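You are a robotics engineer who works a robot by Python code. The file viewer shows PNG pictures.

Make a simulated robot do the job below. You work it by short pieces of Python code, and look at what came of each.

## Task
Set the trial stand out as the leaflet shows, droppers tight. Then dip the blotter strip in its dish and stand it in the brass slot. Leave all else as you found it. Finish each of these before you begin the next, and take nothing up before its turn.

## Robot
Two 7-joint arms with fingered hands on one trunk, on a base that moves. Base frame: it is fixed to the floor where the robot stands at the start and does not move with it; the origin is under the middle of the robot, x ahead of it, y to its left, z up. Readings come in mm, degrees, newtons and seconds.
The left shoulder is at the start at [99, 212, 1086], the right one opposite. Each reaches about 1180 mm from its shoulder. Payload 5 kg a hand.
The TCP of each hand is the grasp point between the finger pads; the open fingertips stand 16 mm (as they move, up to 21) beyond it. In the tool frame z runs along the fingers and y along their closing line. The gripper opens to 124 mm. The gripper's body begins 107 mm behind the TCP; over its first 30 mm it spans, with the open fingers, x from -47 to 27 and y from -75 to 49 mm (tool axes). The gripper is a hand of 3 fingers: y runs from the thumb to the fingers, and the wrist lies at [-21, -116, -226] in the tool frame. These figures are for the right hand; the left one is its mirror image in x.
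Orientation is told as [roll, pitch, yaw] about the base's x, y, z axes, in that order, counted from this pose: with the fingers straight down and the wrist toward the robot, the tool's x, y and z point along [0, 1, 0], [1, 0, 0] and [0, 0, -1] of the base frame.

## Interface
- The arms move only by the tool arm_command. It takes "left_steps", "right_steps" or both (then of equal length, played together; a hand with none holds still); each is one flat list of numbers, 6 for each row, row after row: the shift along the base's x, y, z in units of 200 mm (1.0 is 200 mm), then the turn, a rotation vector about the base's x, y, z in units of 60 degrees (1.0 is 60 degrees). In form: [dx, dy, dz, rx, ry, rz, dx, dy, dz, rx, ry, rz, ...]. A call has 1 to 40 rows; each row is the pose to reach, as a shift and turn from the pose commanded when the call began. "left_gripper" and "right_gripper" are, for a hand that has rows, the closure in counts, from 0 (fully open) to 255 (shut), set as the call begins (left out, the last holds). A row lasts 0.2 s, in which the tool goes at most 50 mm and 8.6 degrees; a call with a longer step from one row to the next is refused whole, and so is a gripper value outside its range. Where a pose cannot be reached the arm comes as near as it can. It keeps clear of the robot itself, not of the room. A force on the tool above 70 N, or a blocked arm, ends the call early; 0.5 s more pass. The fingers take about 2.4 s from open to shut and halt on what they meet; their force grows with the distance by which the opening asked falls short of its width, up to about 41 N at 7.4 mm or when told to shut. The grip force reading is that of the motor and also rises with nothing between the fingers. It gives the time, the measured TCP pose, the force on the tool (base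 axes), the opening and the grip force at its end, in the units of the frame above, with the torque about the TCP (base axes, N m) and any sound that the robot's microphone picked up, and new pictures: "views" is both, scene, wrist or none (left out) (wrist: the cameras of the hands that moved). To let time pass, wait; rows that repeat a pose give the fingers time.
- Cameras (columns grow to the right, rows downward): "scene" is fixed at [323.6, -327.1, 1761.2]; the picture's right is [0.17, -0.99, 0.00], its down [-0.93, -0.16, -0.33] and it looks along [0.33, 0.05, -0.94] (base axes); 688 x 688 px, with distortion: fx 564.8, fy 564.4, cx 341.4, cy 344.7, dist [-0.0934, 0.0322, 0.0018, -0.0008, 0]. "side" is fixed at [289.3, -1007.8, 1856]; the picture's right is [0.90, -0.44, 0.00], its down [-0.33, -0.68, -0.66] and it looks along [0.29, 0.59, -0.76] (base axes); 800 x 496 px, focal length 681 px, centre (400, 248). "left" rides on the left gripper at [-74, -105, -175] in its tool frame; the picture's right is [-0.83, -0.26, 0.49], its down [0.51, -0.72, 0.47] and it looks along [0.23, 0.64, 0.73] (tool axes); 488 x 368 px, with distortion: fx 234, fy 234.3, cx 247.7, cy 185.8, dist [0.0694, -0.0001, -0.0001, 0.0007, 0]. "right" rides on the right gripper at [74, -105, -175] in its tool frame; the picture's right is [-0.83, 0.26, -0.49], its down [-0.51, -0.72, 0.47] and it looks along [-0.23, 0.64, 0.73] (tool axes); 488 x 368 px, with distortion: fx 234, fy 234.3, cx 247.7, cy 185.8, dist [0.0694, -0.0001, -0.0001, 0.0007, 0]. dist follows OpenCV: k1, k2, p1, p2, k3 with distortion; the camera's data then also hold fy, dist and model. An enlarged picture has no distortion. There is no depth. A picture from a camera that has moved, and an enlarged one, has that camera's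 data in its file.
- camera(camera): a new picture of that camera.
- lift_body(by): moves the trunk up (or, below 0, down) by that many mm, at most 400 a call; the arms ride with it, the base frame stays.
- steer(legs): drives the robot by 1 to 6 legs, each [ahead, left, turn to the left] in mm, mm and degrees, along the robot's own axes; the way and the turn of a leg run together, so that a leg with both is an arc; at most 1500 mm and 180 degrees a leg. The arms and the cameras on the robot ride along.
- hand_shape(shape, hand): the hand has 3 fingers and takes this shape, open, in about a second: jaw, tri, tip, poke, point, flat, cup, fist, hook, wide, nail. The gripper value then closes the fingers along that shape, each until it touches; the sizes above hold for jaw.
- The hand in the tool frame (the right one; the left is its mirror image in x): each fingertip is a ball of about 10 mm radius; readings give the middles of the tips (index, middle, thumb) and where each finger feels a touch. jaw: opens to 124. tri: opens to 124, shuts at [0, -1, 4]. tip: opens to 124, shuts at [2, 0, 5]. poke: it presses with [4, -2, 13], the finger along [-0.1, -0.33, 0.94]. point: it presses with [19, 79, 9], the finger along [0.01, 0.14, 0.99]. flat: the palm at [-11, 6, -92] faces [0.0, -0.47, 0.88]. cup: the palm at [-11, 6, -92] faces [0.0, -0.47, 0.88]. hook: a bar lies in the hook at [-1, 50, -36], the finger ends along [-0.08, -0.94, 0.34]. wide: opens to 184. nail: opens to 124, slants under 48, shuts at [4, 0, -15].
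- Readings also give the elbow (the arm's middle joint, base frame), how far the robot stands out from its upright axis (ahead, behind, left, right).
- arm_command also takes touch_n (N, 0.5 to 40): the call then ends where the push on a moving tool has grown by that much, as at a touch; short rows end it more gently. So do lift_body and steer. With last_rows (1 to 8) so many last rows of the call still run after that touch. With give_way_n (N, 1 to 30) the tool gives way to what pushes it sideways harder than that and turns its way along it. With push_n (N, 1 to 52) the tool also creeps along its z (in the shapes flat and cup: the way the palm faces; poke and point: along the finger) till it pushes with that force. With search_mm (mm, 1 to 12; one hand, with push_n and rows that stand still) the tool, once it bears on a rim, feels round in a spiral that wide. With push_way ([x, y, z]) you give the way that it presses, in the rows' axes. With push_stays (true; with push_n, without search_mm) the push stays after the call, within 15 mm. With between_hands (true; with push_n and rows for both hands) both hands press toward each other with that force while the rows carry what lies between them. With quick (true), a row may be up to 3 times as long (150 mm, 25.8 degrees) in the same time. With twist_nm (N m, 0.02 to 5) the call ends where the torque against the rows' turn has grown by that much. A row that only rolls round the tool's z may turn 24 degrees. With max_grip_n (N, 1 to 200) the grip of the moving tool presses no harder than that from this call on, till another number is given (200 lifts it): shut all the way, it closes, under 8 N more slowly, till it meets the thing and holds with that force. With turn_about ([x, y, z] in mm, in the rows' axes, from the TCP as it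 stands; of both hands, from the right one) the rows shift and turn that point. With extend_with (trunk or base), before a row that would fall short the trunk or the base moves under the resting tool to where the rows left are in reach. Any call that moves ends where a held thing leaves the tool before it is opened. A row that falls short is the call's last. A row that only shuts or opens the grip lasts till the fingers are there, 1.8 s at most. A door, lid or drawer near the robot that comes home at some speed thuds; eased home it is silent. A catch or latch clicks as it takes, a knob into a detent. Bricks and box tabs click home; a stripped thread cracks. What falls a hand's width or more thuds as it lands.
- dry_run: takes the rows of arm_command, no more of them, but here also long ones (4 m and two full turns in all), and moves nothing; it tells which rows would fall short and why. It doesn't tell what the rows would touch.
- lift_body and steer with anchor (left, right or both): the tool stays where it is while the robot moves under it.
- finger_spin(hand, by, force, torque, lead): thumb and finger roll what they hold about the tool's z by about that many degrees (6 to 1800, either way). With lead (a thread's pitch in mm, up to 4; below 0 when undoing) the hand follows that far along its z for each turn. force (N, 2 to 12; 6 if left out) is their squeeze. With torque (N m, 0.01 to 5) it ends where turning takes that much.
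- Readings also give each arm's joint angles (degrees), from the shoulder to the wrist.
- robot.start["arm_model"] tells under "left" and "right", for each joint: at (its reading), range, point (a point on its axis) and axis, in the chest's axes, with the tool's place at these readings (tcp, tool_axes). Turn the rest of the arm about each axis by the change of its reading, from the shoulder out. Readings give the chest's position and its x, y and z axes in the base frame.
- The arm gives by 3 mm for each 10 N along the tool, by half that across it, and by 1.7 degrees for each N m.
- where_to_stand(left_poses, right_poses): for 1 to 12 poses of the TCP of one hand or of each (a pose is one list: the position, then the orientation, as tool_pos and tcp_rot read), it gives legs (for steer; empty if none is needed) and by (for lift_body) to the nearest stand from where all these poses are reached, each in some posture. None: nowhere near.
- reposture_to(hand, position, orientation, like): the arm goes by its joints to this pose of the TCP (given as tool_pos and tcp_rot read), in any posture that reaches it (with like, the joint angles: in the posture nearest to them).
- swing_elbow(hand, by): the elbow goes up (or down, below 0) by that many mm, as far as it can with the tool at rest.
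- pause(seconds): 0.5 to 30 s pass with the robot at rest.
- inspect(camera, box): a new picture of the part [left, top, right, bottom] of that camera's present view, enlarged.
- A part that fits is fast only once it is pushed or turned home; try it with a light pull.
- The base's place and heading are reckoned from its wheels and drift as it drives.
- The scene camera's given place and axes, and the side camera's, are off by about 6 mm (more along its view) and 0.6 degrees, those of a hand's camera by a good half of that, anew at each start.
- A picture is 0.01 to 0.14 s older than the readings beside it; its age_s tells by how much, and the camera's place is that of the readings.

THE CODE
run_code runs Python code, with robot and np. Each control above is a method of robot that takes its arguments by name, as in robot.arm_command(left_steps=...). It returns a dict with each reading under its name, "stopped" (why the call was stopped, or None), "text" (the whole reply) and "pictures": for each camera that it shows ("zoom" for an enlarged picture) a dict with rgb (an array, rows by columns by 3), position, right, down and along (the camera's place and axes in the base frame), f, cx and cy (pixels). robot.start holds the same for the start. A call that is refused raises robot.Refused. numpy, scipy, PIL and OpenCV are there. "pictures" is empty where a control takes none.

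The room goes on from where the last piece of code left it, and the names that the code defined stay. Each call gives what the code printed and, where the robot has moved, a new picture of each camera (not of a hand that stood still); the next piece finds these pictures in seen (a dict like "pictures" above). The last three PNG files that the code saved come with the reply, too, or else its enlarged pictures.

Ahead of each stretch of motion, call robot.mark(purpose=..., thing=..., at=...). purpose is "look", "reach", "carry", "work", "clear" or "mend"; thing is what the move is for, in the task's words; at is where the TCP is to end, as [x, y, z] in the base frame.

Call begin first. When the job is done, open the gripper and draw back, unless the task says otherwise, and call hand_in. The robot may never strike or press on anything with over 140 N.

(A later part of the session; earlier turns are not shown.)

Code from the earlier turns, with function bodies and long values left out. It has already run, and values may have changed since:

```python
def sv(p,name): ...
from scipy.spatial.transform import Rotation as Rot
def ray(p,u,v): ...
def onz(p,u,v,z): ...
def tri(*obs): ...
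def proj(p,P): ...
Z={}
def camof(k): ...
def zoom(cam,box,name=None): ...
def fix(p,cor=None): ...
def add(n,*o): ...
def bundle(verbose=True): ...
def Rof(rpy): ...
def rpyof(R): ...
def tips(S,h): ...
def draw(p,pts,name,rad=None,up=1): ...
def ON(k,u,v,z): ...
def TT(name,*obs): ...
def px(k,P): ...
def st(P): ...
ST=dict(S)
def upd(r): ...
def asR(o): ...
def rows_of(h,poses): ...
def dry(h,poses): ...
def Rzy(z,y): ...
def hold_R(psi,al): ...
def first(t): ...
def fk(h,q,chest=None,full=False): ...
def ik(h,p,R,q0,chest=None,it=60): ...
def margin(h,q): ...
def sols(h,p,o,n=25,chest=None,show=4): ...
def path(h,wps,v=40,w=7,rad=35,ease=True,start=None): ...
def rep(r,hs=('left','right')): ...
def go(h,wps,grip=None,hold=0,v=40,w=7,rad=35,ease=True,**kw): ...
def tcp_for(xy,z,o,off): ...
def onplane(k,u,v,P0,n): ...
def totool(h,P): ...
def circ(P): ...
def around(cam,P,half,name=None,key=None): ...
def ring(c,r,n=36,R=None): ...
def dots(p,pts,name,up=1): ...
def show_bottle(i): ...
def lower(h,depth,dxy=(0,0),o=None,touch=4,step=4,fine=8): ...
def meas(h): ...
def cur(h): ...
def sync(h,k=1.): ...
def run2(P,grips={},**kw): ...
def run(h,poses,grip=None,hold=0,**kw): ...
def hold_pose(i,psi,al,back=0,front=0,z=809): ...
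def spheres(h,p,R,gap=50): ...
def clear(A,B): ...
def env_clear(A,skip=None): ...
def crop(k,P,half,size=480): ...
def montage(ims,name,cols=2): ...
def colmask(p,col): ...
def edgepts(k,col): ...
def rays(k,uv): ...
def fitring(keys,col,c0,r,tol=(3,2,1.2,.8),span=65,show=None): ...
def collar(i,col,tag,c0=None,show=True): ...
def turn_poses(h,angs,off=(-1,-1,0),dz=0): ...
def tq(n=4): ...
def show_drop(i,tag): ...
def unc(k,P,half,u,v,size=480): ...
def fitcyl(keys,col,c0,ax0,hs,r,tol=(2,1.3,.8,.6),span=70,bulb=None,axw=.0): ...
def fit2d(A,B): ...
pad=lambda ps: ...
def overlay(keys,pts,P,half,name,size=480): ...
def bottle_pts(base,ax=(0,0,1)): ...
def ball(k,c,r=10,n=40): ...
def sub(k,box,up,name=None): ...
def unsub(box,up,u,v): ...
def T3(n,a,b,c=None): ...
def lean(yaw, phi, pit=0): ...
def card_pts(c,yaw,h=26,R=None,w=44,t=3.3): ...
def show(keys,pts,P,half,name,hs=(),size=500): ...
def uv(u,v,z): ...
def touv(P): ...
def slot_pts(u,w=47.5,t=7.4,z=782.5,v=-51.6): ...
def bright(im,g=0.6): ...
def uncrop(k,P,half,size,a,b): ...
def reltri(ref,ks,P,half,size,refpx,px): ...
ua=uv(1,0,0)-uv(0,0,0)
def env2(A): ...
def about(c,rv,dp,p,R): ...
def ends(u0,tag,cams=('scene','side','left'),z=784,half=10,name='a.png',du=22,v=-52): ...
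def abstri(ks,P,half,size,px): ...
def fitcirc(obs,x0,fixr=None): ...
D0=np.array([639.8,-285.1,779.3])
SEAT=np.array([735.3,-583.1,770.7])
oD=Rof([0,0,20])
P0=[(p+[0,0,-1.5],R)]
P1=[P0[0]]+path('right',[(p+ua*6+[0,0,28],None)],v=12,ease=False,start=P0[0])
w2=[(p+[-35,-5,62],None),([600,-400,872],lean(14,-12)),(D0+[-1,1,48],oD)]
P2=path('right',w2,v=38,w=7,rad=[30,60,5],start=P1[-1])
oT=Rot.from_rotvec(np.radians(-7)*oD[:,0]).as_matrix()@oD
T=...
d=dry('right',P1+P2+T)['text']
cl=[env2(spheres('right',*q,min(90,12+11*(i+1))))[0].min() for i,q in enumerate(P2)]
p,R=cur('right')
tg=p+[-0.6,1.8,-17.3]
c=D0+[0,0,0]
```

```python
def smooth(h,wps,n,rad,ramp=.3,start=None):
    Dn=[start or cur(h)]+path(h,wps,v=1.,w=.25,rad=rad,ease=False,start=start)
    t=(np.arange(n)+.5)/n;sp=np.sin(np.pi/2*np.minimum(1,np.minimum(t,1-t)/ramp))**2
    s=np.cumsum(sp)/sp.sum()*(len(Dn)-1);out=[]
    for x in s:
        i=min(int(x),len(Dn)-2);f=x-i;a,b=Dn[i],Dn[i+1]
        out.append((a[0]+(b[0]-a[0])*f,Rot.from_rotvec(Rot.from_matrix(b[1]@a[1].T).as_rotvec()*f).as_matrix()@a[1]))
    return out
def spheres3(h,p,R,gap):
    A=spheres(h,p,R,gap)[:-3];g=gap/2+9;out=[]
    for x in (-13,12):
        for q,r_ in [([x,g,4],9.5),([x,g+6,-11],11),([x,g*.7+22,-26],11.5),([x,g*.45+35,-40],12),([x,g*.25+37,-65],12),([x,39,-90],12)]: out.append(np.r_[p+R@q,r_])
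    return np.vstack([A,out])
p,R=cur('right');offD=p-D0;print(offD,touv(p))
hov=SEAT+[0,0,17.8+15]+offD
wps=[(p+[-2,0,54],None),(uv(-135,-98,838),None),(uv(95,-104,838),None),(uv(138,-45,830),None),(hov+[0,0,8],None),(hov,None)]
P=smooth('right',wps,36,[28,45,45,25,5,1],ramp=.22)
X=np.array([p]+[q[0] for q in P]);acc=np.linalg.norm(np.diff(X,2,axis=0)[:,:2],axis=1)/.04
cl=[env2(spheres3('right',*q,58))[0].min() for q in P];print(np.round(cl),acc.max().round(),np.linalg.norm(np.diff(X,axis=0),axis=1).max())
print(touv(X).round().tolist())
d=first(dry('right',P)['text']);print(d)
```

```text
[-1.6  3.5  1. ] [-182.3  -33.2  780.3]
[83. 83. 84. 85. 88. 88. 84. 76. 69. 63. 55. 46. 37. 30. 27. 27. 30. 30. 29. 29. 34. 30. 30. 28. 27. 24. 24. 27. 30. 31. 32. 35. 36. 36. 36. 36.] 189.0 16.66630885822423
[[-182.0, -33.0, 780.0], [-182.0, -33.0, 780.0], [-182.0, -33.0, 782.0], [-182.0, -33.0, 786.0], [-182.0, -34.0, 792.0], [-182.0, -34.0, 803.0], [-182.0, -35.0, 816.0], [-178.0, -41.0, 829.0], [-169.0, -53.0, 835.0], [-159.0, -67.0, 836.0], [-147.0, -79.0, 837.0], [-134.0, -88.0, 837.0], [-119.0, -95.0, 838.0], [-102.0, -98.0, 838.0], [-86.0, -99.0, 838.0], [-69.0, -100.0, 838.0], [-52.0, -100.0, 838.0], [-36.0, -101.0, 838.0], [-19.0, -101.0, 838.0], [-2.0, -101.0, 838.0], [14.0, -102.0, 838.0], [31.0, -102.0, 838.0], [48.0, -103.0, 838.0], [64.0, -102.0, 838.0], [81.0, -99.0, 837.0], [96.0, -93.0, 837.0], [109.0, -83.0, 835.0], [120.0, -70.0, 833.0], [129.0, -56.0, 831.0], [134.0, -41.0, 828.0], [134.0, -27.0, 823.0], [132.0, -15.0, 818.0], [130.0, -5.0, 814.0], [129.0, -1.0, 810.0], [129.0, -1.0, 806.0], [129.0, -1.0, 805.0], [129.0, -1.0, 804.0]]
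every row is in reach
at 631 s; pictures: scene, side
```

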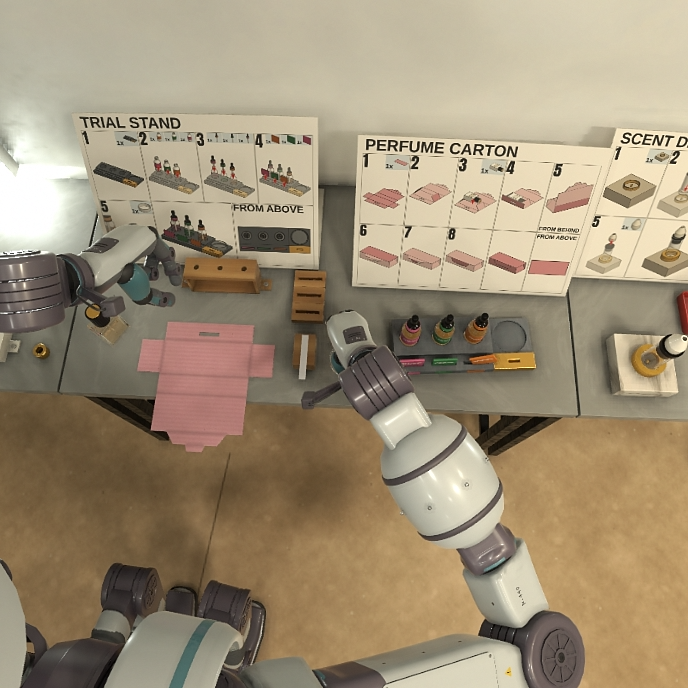

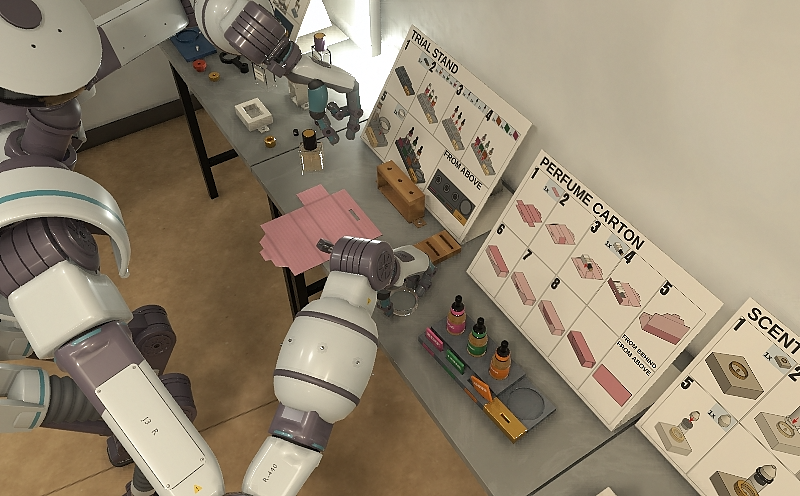

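```python
robot.mark(purpose='carry',thing='dish',at=[float(x) for x in hov-[0,0,14]])
r=run('right',[(p+[0,0,z],R) for z in (1,3.5,7,10.5,12)])
c=D0+[0,0,8]
for cam,k in [('right','r_d4'),('left','l_d4'),('side','sd_d4')]: around(cam,c,70,None,k)
show(['r_d4','l_d4','sd_d4'],ring(D0+[0,0,12],30.6),c,50,'c.png')
```

```text
t 632.9 stopped: None
right [638.5, -282.4, 792.8] [0.0, -0.1, 19.9] F [-0.4, -0.3, -0.7] T [0.02, 0.05, 0.03] gap 53.0 gf 6.9 
   tips [[11.7, 34.7, 5.2], [-12.2, 34.8, 4.8], [1.0, -38.7, 3.7]] q [57.5, 60.5, -21.6, 128.3, 53.9, -75.4, 25.6]
  > right_touch: [[8.8, 28.0, 5.5], [-8.7, 27.6, 4.3], [-0.1, -30.9, 3.0]]
  > right joints allow a turn about the tool's z of: [120.0, -210.0]
   est right [ 638.3 -281.9  792.4]
at 634 s; pictures: scene, right, side, c.png
```

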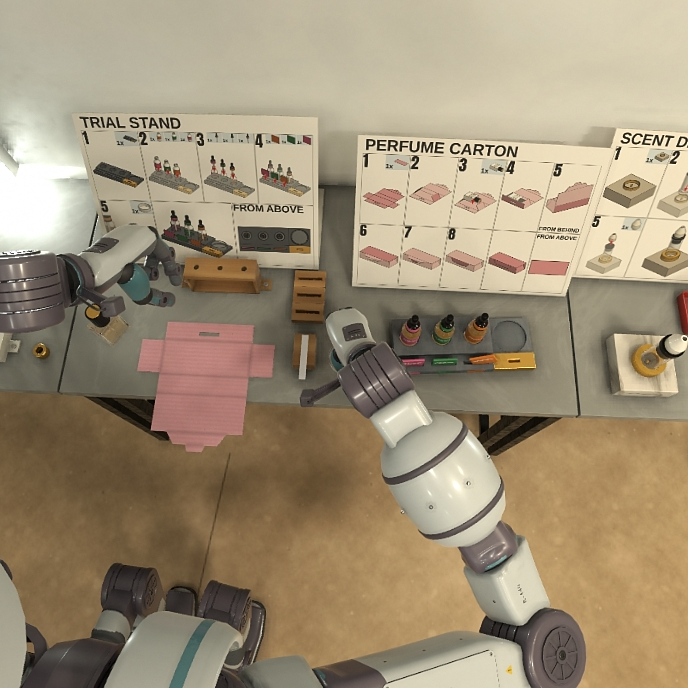

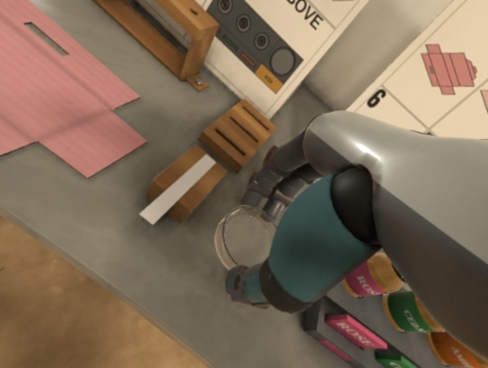

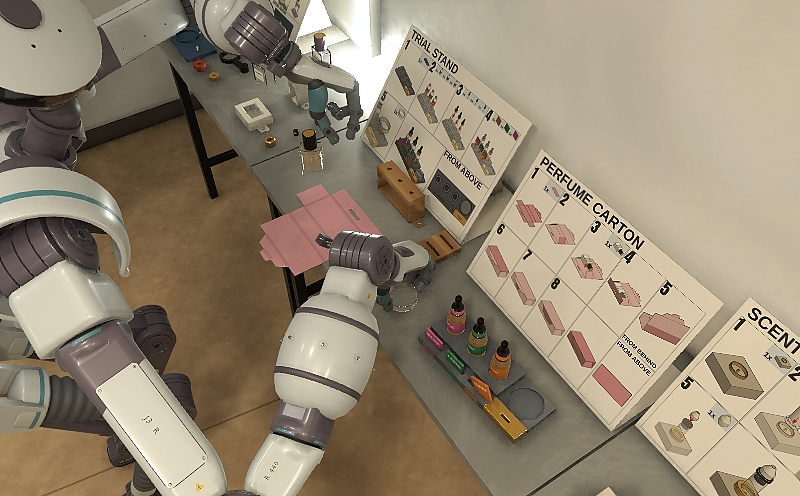

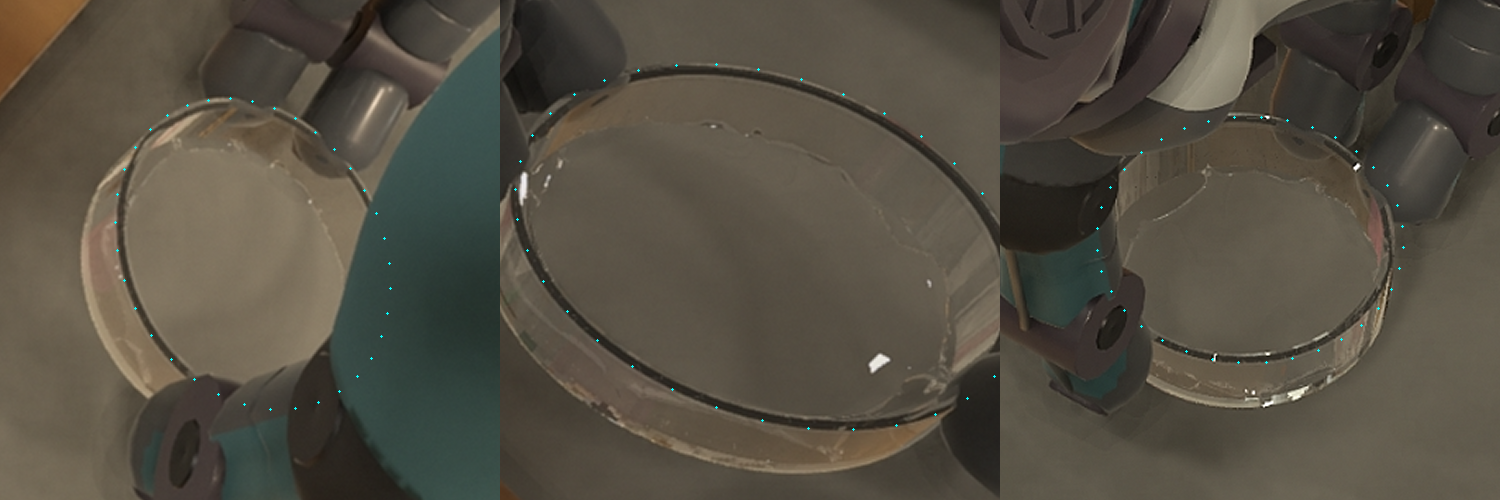

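```python
wps[0]=(np.r_[cur('right')[0][:2]+[-2,0],834],None)
P=smooth('right',wps,35,[26,45,45,25,5,1],ramp=.2)
X=np.array([cur('right')[0]]+[q[0] for q in P]);print(np.linalg.norm(np.diff(X,2,axis=0)[:,:2],axis=1).max()/.04,min(env2(spheres3('right',*q,58))[0].min() for q in P))
r=run('right',P)
c=SEAT+[0,0,14]
for cam,k in [('right','r_d5'),('scene','sc_d5'),('side','sd_d5')]: around(cam,c,60,None,k)
show(['sc_d5','sd_d5','r_d5'],ring(SEAT+[0,0,32.8],30.6)+ring(SEAT+[0,0,5.3],32.9,60),c,50,'c.png',size=640)
```

```text
180.33370192305222 23.6
t 645.1 stopped: None
right [734.3, -579.1, 802.8] [0.1, -0.1, 19.9] F [0.0, -0.3, -0.6] T [0.01, 0.01, 0.03] gap 52.7 gf 7.3 
   tips [[12.7, 34.0, 4.8], [-12.4, 34.3, 3.8], [0.4, -40.0, 4.1]] q [58.6, 69.6, -12.9, 92.5, 80.0, -65.6, -13.9]
  > right_touch: [[9.4, 26.7, 4.4], [-8.9, 27.8, 4.0], [0.1, -31.1, 4.5]]
  > right joints allow a turn about the tool's z of: [180.0, -150.0]
   est right [ 733.9 -579.5  804. ]
at 646 s; pictures: scene, right, side, c.png
```

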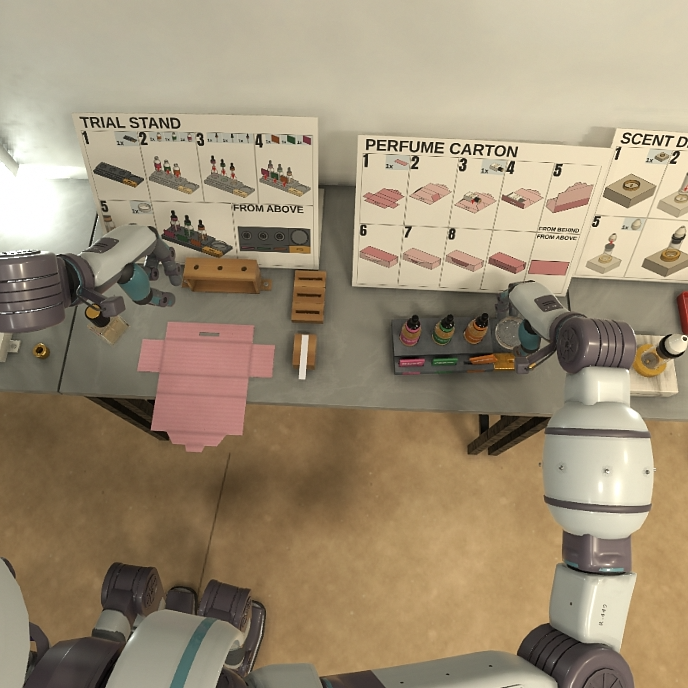

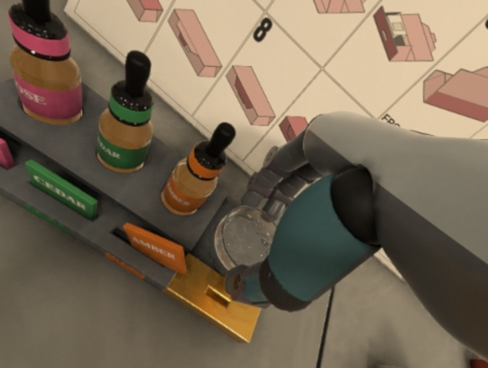

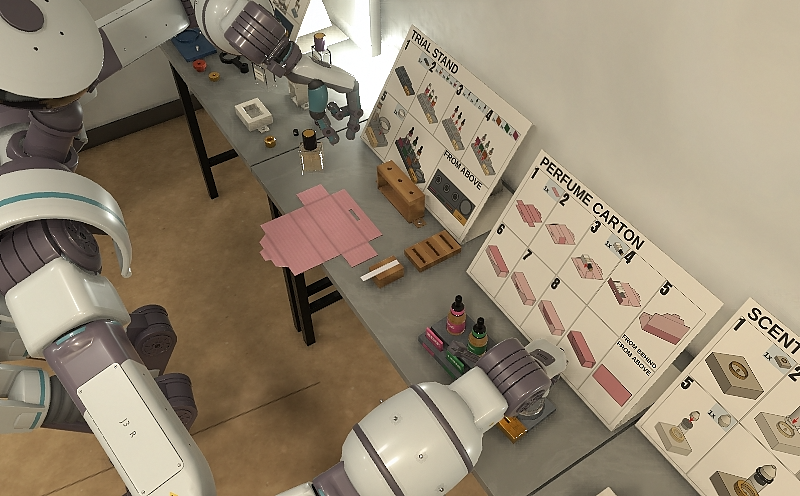

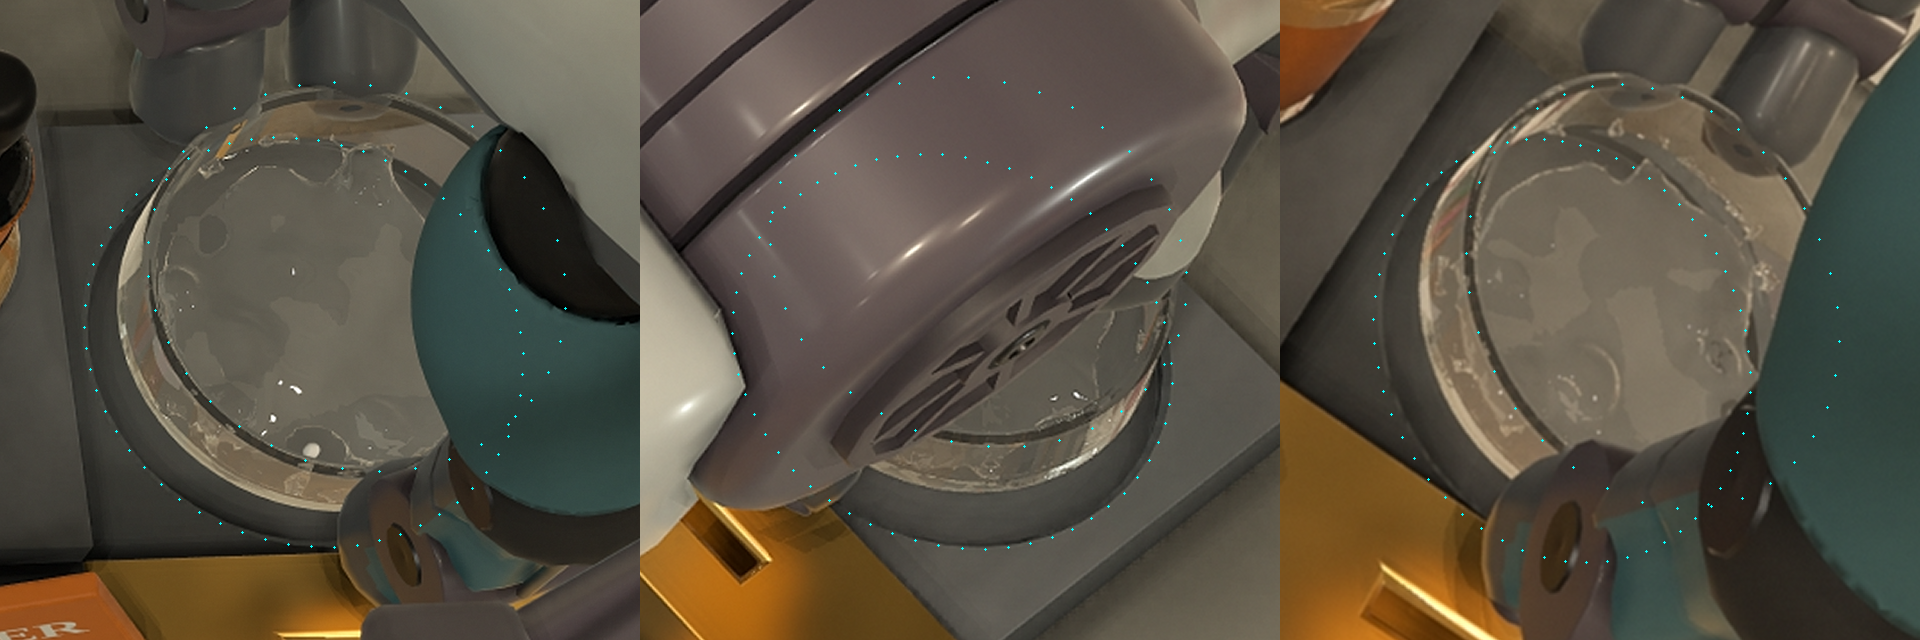

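```python
def UC(k,pts,c=c,half=50,size=640): return (k,[uncrop(k,c,half,size,*a) for a in pts])
x,e=fitcirc([UC('sc_d5',[(150,272),(315,86),(157,330),(330,478),(440,111)]),UC('sd_d5',[(532,300),(370,447),(290,438)])],[735,-583,803,30.6],fixr=30.6);print(x,e,touv(x[:3]))
show(['sc_d5','sd_d5','r_d5'],ring(x[:3],30.6,48)+ring(x[:3]-[0,0,17.8],29.8,48),c,42,'c.png',size=640)
around('scene',[640,-430,770],230,'a.png')
```

```text
[ 733.4 -582.9  805.2   30.6] 0.78 [132.   -1.6 805.2]
at 650 s; pictures: c.png, a.png
```

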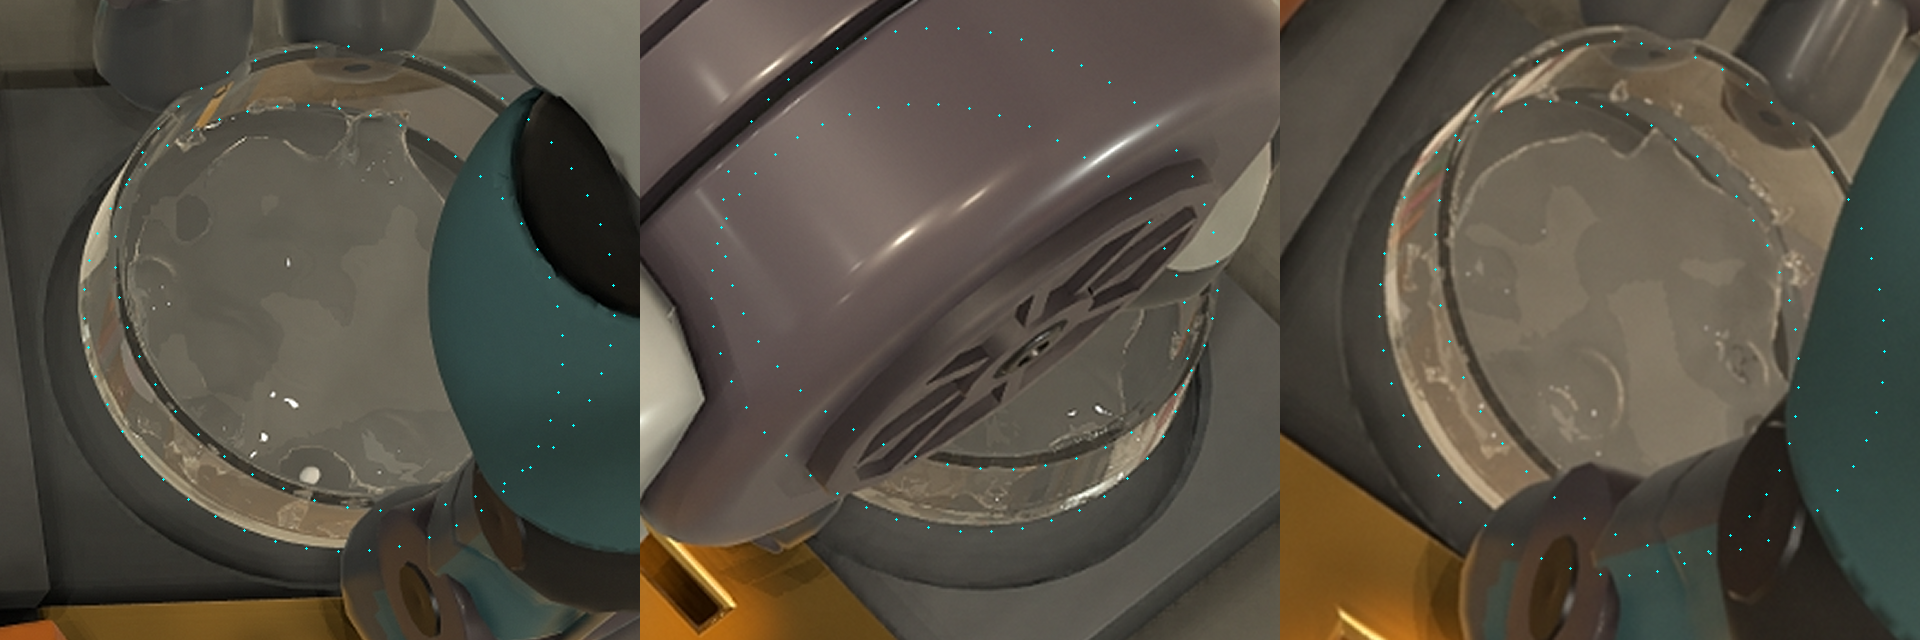

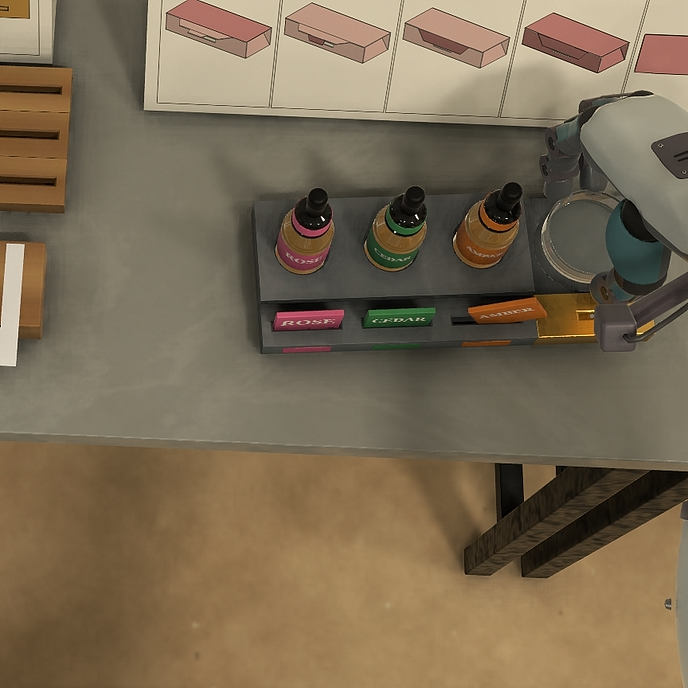

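```python
c=uv(68,-51.5,798)
for cam,k in [('scene','sc_a7'),('right','r_a7')]: around(cam,c,55,None,k)
show(['sc_a7','r_a7','sd_d2' if False else 'sd_d5'],slot_pts(60),c,45,'a.png',size=640)
for k in ['sd_d2','sd_d3','sd_d4','sd_d1']:
    print(k,proj(fix(Z[k]),c))
around('left',c,60,'b.png','l_a7')
```

```text
sd_d2 [945.9 887.4]
sd_d3 [942.4 873.4]
sd_d4 [945.9 887.4]
sd_d1 [1072.5  992.2]
Traceback (most recent call last):
  File "code147", line 6, in <module>
    around('left',c,60,'b.png','l_a7')
    ~~~~~~^^^^^^^^^^^^^^^^^^^^^^^^^^^^
  File "code19", line 8, in around
    p=zoom(cam,[max(0,u-r),max(0,v-r),min(W,u+r),min(Hh,v+r)],name)
  File "code7", line 8, in zoom
    p=robot.inspect(camera=cam,box=[int(b) for b in box])['pictures']['zoom']; p['cam']=cam
      ~~~~~~~~~~~~~^^^^^^^^^^^^^^^^^^^^^^^^^^^^^^^^^^^^^^
Refused: 608 is not a number from 0 to 488
at 657 s; pictures: a.png
```

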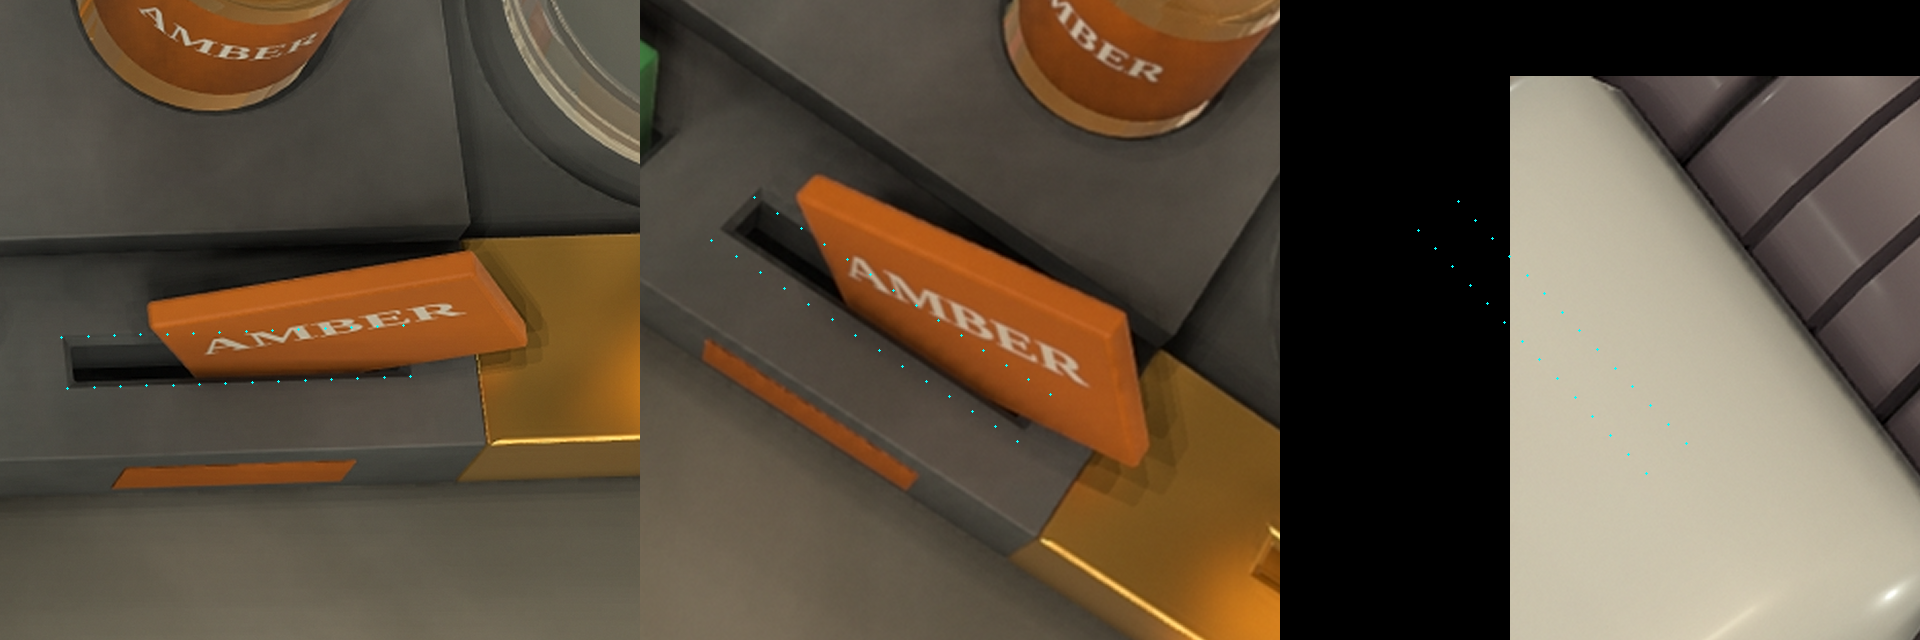

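```python
c=uv(68,-51.5,798);ks=['sc_a7','r_a7']
def rel2(px): return reltri(uv(60-23.75,-55.3,782.5),ks,c,45,640,[(67,388),(82,229)],px)
for n,px in [('TL front',[(150,326),(157,197)]),('TR front',[(471,277),(467,335)]),('BR front',[(527,346),(500,466)]),('TL back',[(149,302),(175,174)]),('TR back',[(473,251),(486,312)])]:
    print(n,rel2(px))
p,R=cur('right')
back=D0+offD+[0,0,7]
wps=[(p+[0,0,62],None),(uv(130,-100,868),None),(uv(-135,-100,845),None),(back+[0,0,45],None),(back,None)]
P=smooth('right',wps,38,[28,45,45,24,1],ramp=.2)
X=np.array([p]+[q[0] for q in P]);print(np.linalg.norm(np.diff(X,2,axis=0)[:,:2],axis=1).max()/.04,min(env2(spheres3('right',*q,58))[0].min() for q in P))
print(touv(X).round().tolist());print(first(dry('right',P)['text']))
```

```text
TL front (array([ 43.5, -53.4, 803. ]), array([0.2, 0.2]))
TR front (array([ 82.2, -53.9, 822.5]), array([0.1, 0.1]))
BR front (array([ 98.2, -53.7, 790.1]), array([0.1, 0.1]))
TL back (array([ 43.4, -50.4, 804.4]), array([0.2, 0.2]))
TR back (array([ 82.5, -50.9, 823.9]), array([0., 0.]))
226.54205405406736 29.4
[[129.0, -0.0, 804.0], [129.0, -0.0, 804.0], [129.0, -0.0, 806.0], [129.0, -0.0, 810.0], [129.0, -0.0, 817.0], [129.0, -0.0, 828.0], [129.0, -1.0, 842.0], [129.0, -6.0, 857.0], [129.0, -20.0, 866.0], [129.0, -37.0, 867.0], [129.0, -54.0, 867.0], [128.0, -70.0, 867.0], [121.0, -86.0, 867.0], [108.0, -96.0, 866.0], [92.0, -100.0, 865.0], [75.0, -100.0, 863.0], [58.0, -100.0, 862.0], [41.0, -100.0, 860.0], [24.0, -100.0, 859.0], [7.0, -100.0, 857.0], [-9.0, -100.0, 856.0], [-26.0, -100.0, 854.0], [-43.0, -100.0, 853.0], [-60.0, -100.0, 852.0], [-77.0, -100.0, 850.0], [-94.0, -100.0, 849.0], [-110.0, -98.0, 847.0], [-126.0, -93.0, 845.0], [-141.0, -85.0, 843.0], [-153.0, -73.0, 840.0], [-163.0, -60.0, 837.0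], [-173.0, -47.0, 834.0], [-180.0, -36.0, 825.0], [-182.0, -33.0, 811.0], [-182.0, -33.0, 801.0], [-182.0, -33.0, 793.0], [-182.0, -33.0, 789.0], [-182.0, -33.0, 787.0], [-182.0, -33.0, 787.0]]
every row is in reach
at 661 s; pictures: scene, side
```

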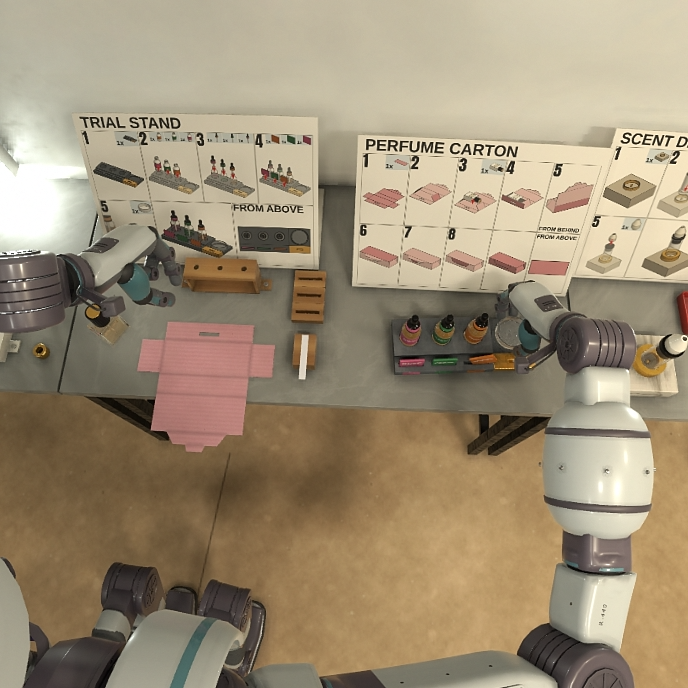

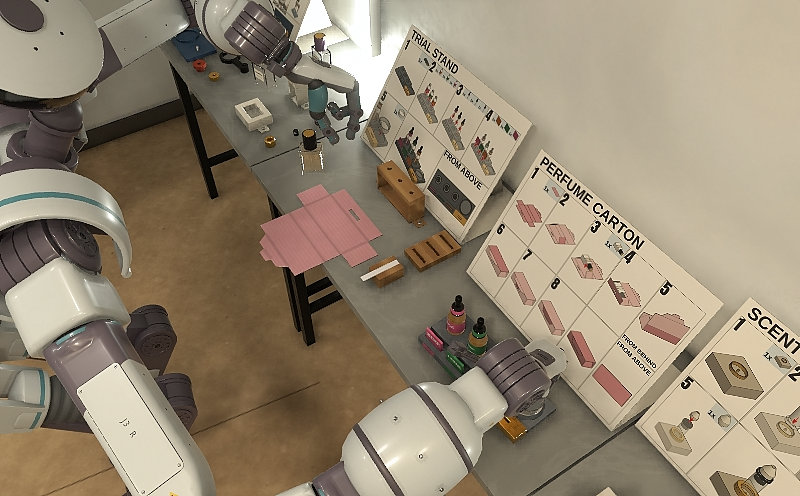

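```python
robot.mark(purpose='mend',thing='dish',at=[float(x) for x in D0+offD])
r=run('right',P)
p,R=cur('right')
r=run('right',[(p+[0,0,-d],R) for d in np.arange(1.2,10.9,1.2)],touch_n=2)
c=D0
for cam,k in [('right','r_d6'),('left','l_d6'),('side','sd_d6')]: around(cam,c,70,None,k)
show(['r_d6','l_d6','sd_d6'],ring(D0,30.6),c,50,'c.png')
c=uv(70,-51.5,798)
for cam,k in [('scene','sc_a8'),('side','sd_a8')]: around(cam,c,55,None,k)
show(['sc_a8','sd_a8'],slot_pts(60),c,42,'a.png',size=640)
```

```text
t 669.5 stopped: None
right [638.5, -281.8, 786.3] [0.0, -0.1, 19.9] F [0.0, -0.2, -0.5] T [0.02, 0.01, 0.01] gap 51.4 gf 7.0 
   tips [[11.6, 34.3, 4.6], [-12.0, 35.0, 5.3], [1.1, -39.0, 4.0]] q [58.2, 61.3, -22.8, 128.4, 54.0, -74.4, 26.3]
  > right_touch: [[8.9, 28.0, 5.7], [-8.6, 28.1, 4.7], [0.6, -31.3, 3.5]]
  > right joints allow a turn about the tool's z of: [120.0, -210.0]
   est right [ 638.3 -281.7  787. ]
t 671.9 stopped: stopped in row 9 (right hand): the force on the tool changed by as much as was asked; the commanded pose now lies on the row's line, as far along as the tool got
right [638.7, -280.8, 780.1] [0.1, -0.1, 19.9] F [0.2, 0.5, 0.2] T [0.03, -0.03, -0.01] gap 51.5 gf 7.2 
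   tips [[11.8, 33.8, 4.7], [-12.0, 35.0, 5.3], [0.2, -38.7, 3.5]] q [57.5, 61.3, -22.9, 128.1, 53.4, -73.7, 26.1]
  > right_touch: [[9.2, 27.6, 5.8], [-8.5, 27.8, 4.3], [0.2, -31.1, 3.5]]
  > right joints allow a turn about the tool's z of: [120.0, -210.0]
  > stopped in row 9 (right hand): the force on the tool changed by as much as was asked; the commanded pose now lies on the row's line, as far along as the tool got
   est right [ 638.7 -280.8  780.1]
at 675 s; pictures: scene, right, side, c.png, a.png
```

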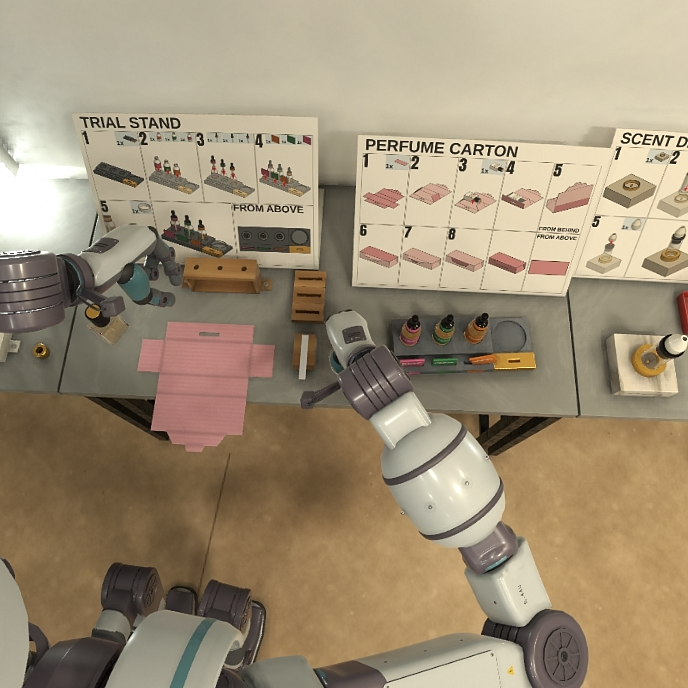

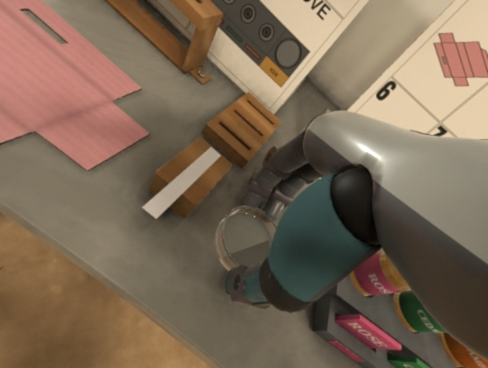

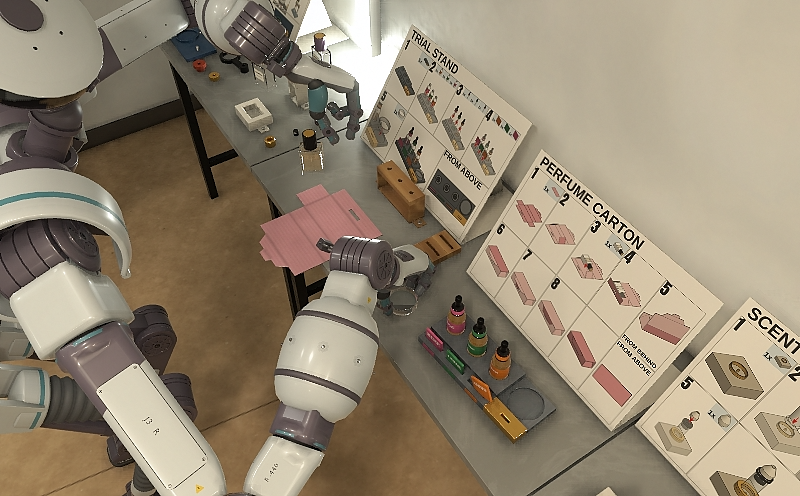

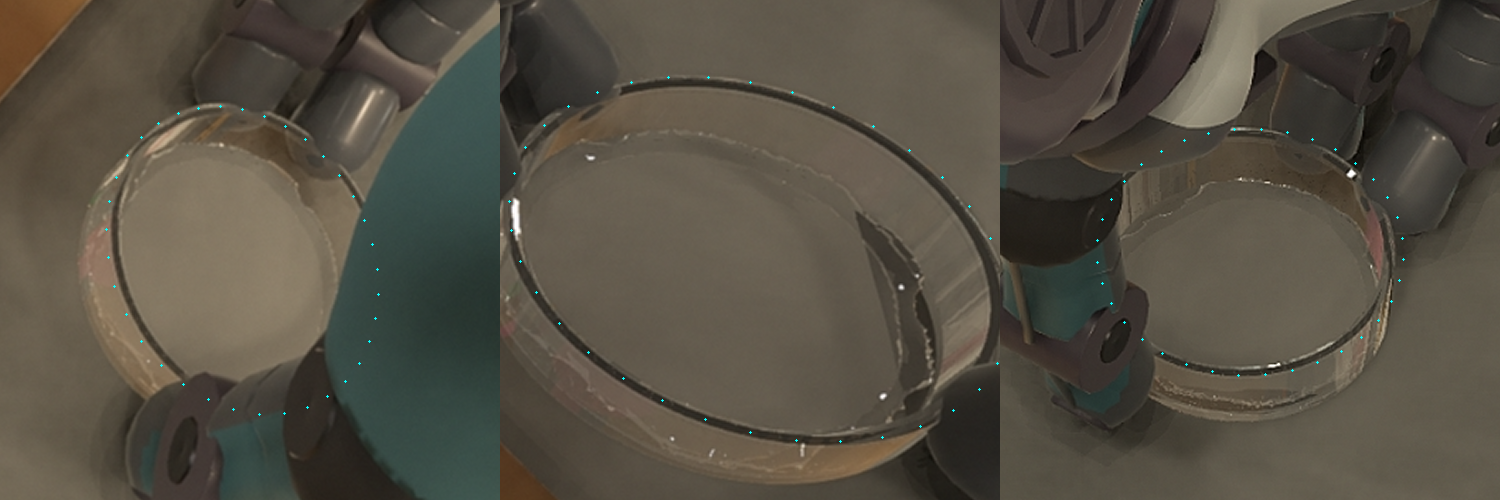

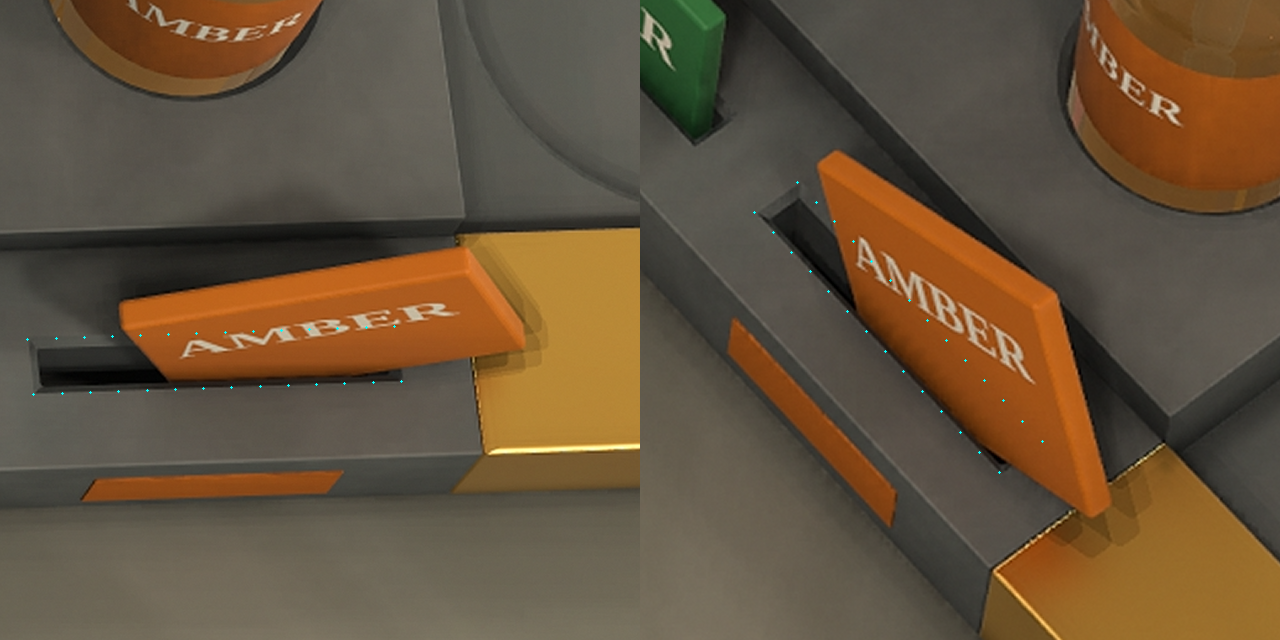

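```python
ks=['sc_a8','sd_a8'];cc=uv(70,-51.5,798)
K={n:abstri(ks,cc,42,640,px)[0] for n,px in [('TL',[(121,326),(178,166)]),('TR',[(467,274),(402,313)]),('BR',[(525,348),(453,518)])]};print(K)
tau=np.degrees(np.arctan2(K['TR'][2]-K['TL'][2],K['TR'][0]-K['TL'][0]));tau2=np.degrees(np.arctan2(K['BR'][0]-K['TR'][0],K['TR'][2]-K['BR'][2]));print(tau,tau2);tau=(tau+tau2)/2
t=np.radians(tau);ew=np.array([np.cos(t),0,np.sin(t)]);eu=np.array([-np.sin(t),0,np.cos(t)])
top=(K['TL']+K['TR'])/2+[0,1.65,0];pn=top+ew*12-eu*7.5;print(top,pn)
oM=lean(3,-19)
tM=uv(pn[0]-2.5,pn[1],pn[2]-2)-oM@[1.5,0,4.3]
print(tM,touv(tM),env2(spheres('right',tM,oM,13)))
p,R=cur('right')
P1=path('right',[(p+[0,0,45],None)],v=14)
w2=[([612,-380,868],lean(14,-5)),([632,-520,868],lean(5,-16)),(tM+[0,0,48],oM),(tM+[0,0,24],None)]
P2=path('right',w2,v=36,rad=[50,40,16,3],start=P1[-1])
cl=[env2(spheres('right',*q,max(13,124-10*(i+1))))[0].min() for i,q in enumerate(P2)];print(np.round(cl))
print(first(dry('right',P1+P2)['text']))
```

```text
{'TL': array([ 43.6, -52.7, 801.9]), 'TR': array([ 83.2, -52.6, 819.3]), 'BR': array([ 98.2, -53.4, 789.6])}
23.817341410539257 26.703595242257414
[ 63.4 -51.  810.6] [ 77.5 -51.  808.9]
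[ 673.5 -539.9  810.5] [ 77.7 -51.4 810.5] (array([117.2,  60.4,   8. ]), np.float64(796.7))
[79. 59. 36. 16.  8. 18. 26. 21. 14. 10. 11.]
every row is in reach
at 679 s; pictures: scene, side
```

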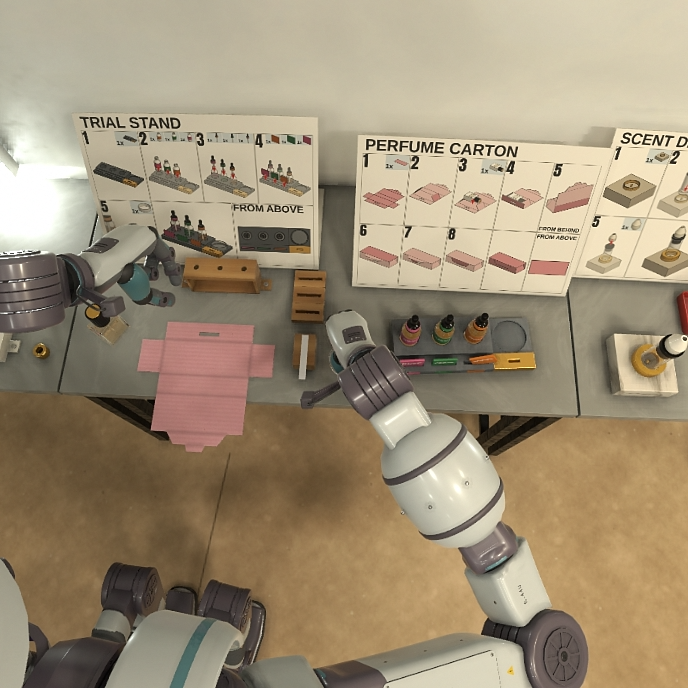

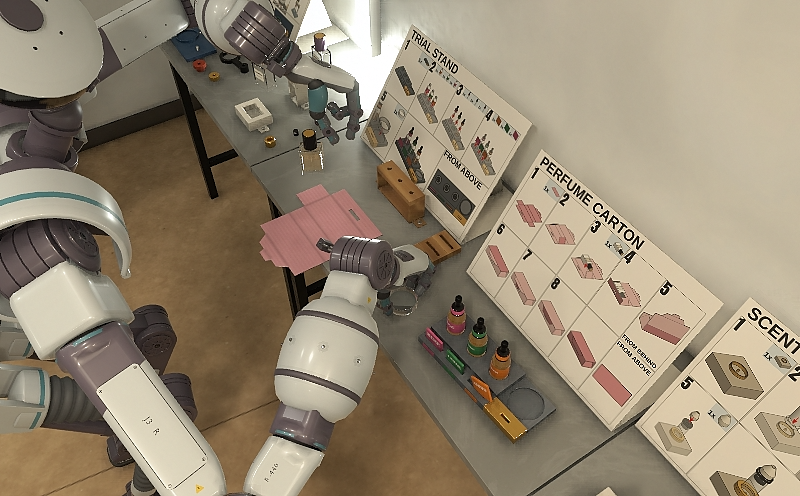

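```python
w2=[([590,-380,880],lean(14,-5)),([615,-525,878],lean(5,-16)),(tM+[0,0,50],oM),(tM+[0,0,25],None)]
P2=path('right',w2,v=31,rad=[50,40,16,3],start=P1[-1])
cl=[env2(spheres('right',*q,max(13,124-9*i)))[0].min() for i,q in enumerate(P2)];print(np.round(cl))
d=first(dry('right',P1+P2)['text']);print(d)
if min(cl)>7 and 'every' in d:
    robot.mark(purpose='mend',thing='AMBER card',at=[float(x) for x in tM])
    r=run('right',[cur('right')],grip=100)
    r=run('right',P1)
    r=upd(robot.hand_shape(shape='tip',hand='right'))
    r=run('right',path('right',w2,v=31,rad=[50,40,16,3]),grip=226)
    c=uv(76,-51.5,818)
    ks=['sc_a9','sd_a9','r_a9']
    for cam,k in zip(['scene','side','right'],ks): around(cam,c,55,None,k)
    show(ks,[uv(*K[n]) for n in K],c,42,'c.png',['right'])
    print(touv(tips(ST,'right')))
    around('side',D0,60,'a.png')
```

```text
[82. 68. 53. 40. 24. 27. 35. 39. 40. 26. 14.  9. 11.]
every row is in reach
t 684.8 stopped: None
right [638.8, -280.8, 780.0] [0.0, -0.1, 19.9] F [0.2, 0.4, 0.5] T [0.01, -0.01, 0.02] gap 76.6 gf 0.1 
   tips [[13.4, 47.2, 6.0], [-12.3, 47.5, 5.2], [0.3, -49.2, 4.3]] q [57.5, 61.3, -23.0, 128.1, 53.4, -73.7, 26.1]
  > left_mean force: [-0.12, 0.2, -0.09]
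  > right_mean force: [0.17, -0.3, 0.31]
  > right joints allow a turn about the tool's z of: [120.0, -210.0]
   est right [ 638.7 -280.8  780.1]
t 686.4 stopped: None
right [638.2, -282.9, 824.9] [0.0, -0.1, 19.9] F [-0.4, 0.5, 0.0] T [-0.02, -0.02, -0.01] gap 76.6 gf 0.1 
   tips [[13.4, 47.2, 6.0], [-12.3, 47.5, 5.2], [0.3, -49.2, 4.3]] q [61.8, 61.8, -21.6, 129.2, 57.4, -77.9, 26.6]
  > right joints allow a turn about the tool's z of: [120.0, -210.0]
   est right [ 638.6 -281.4  825. ]
t 690.8 stopped: None
right [672.9, -540.6, 835.3] [18.8, 0.1, 3.0] F [-1.0, -0.1, 0.7] T [-0.01, 0.01, 0.02] gap 13.4 gf 0.2 
   tips [[2.1, 16.5, 4.7], [-12.5, -4.3, -55.8], [-0.2, -18.0, 4.0]] q [35.3, 71.2, 11.0, 102.1, 86.3, -64.9, 10.2]
  > right joints allow a turn about the tool's z of: [170.0, -170.0]
   est right [ 673.3 -540.1  835.5]
[[ 77.4 -35.3 831.5]
 [107.1 -60.8 884.1]
 [ 74.5 -69.7 831.5]]
at 693 s; pictures: scene, right, side, c.png, a.png
```

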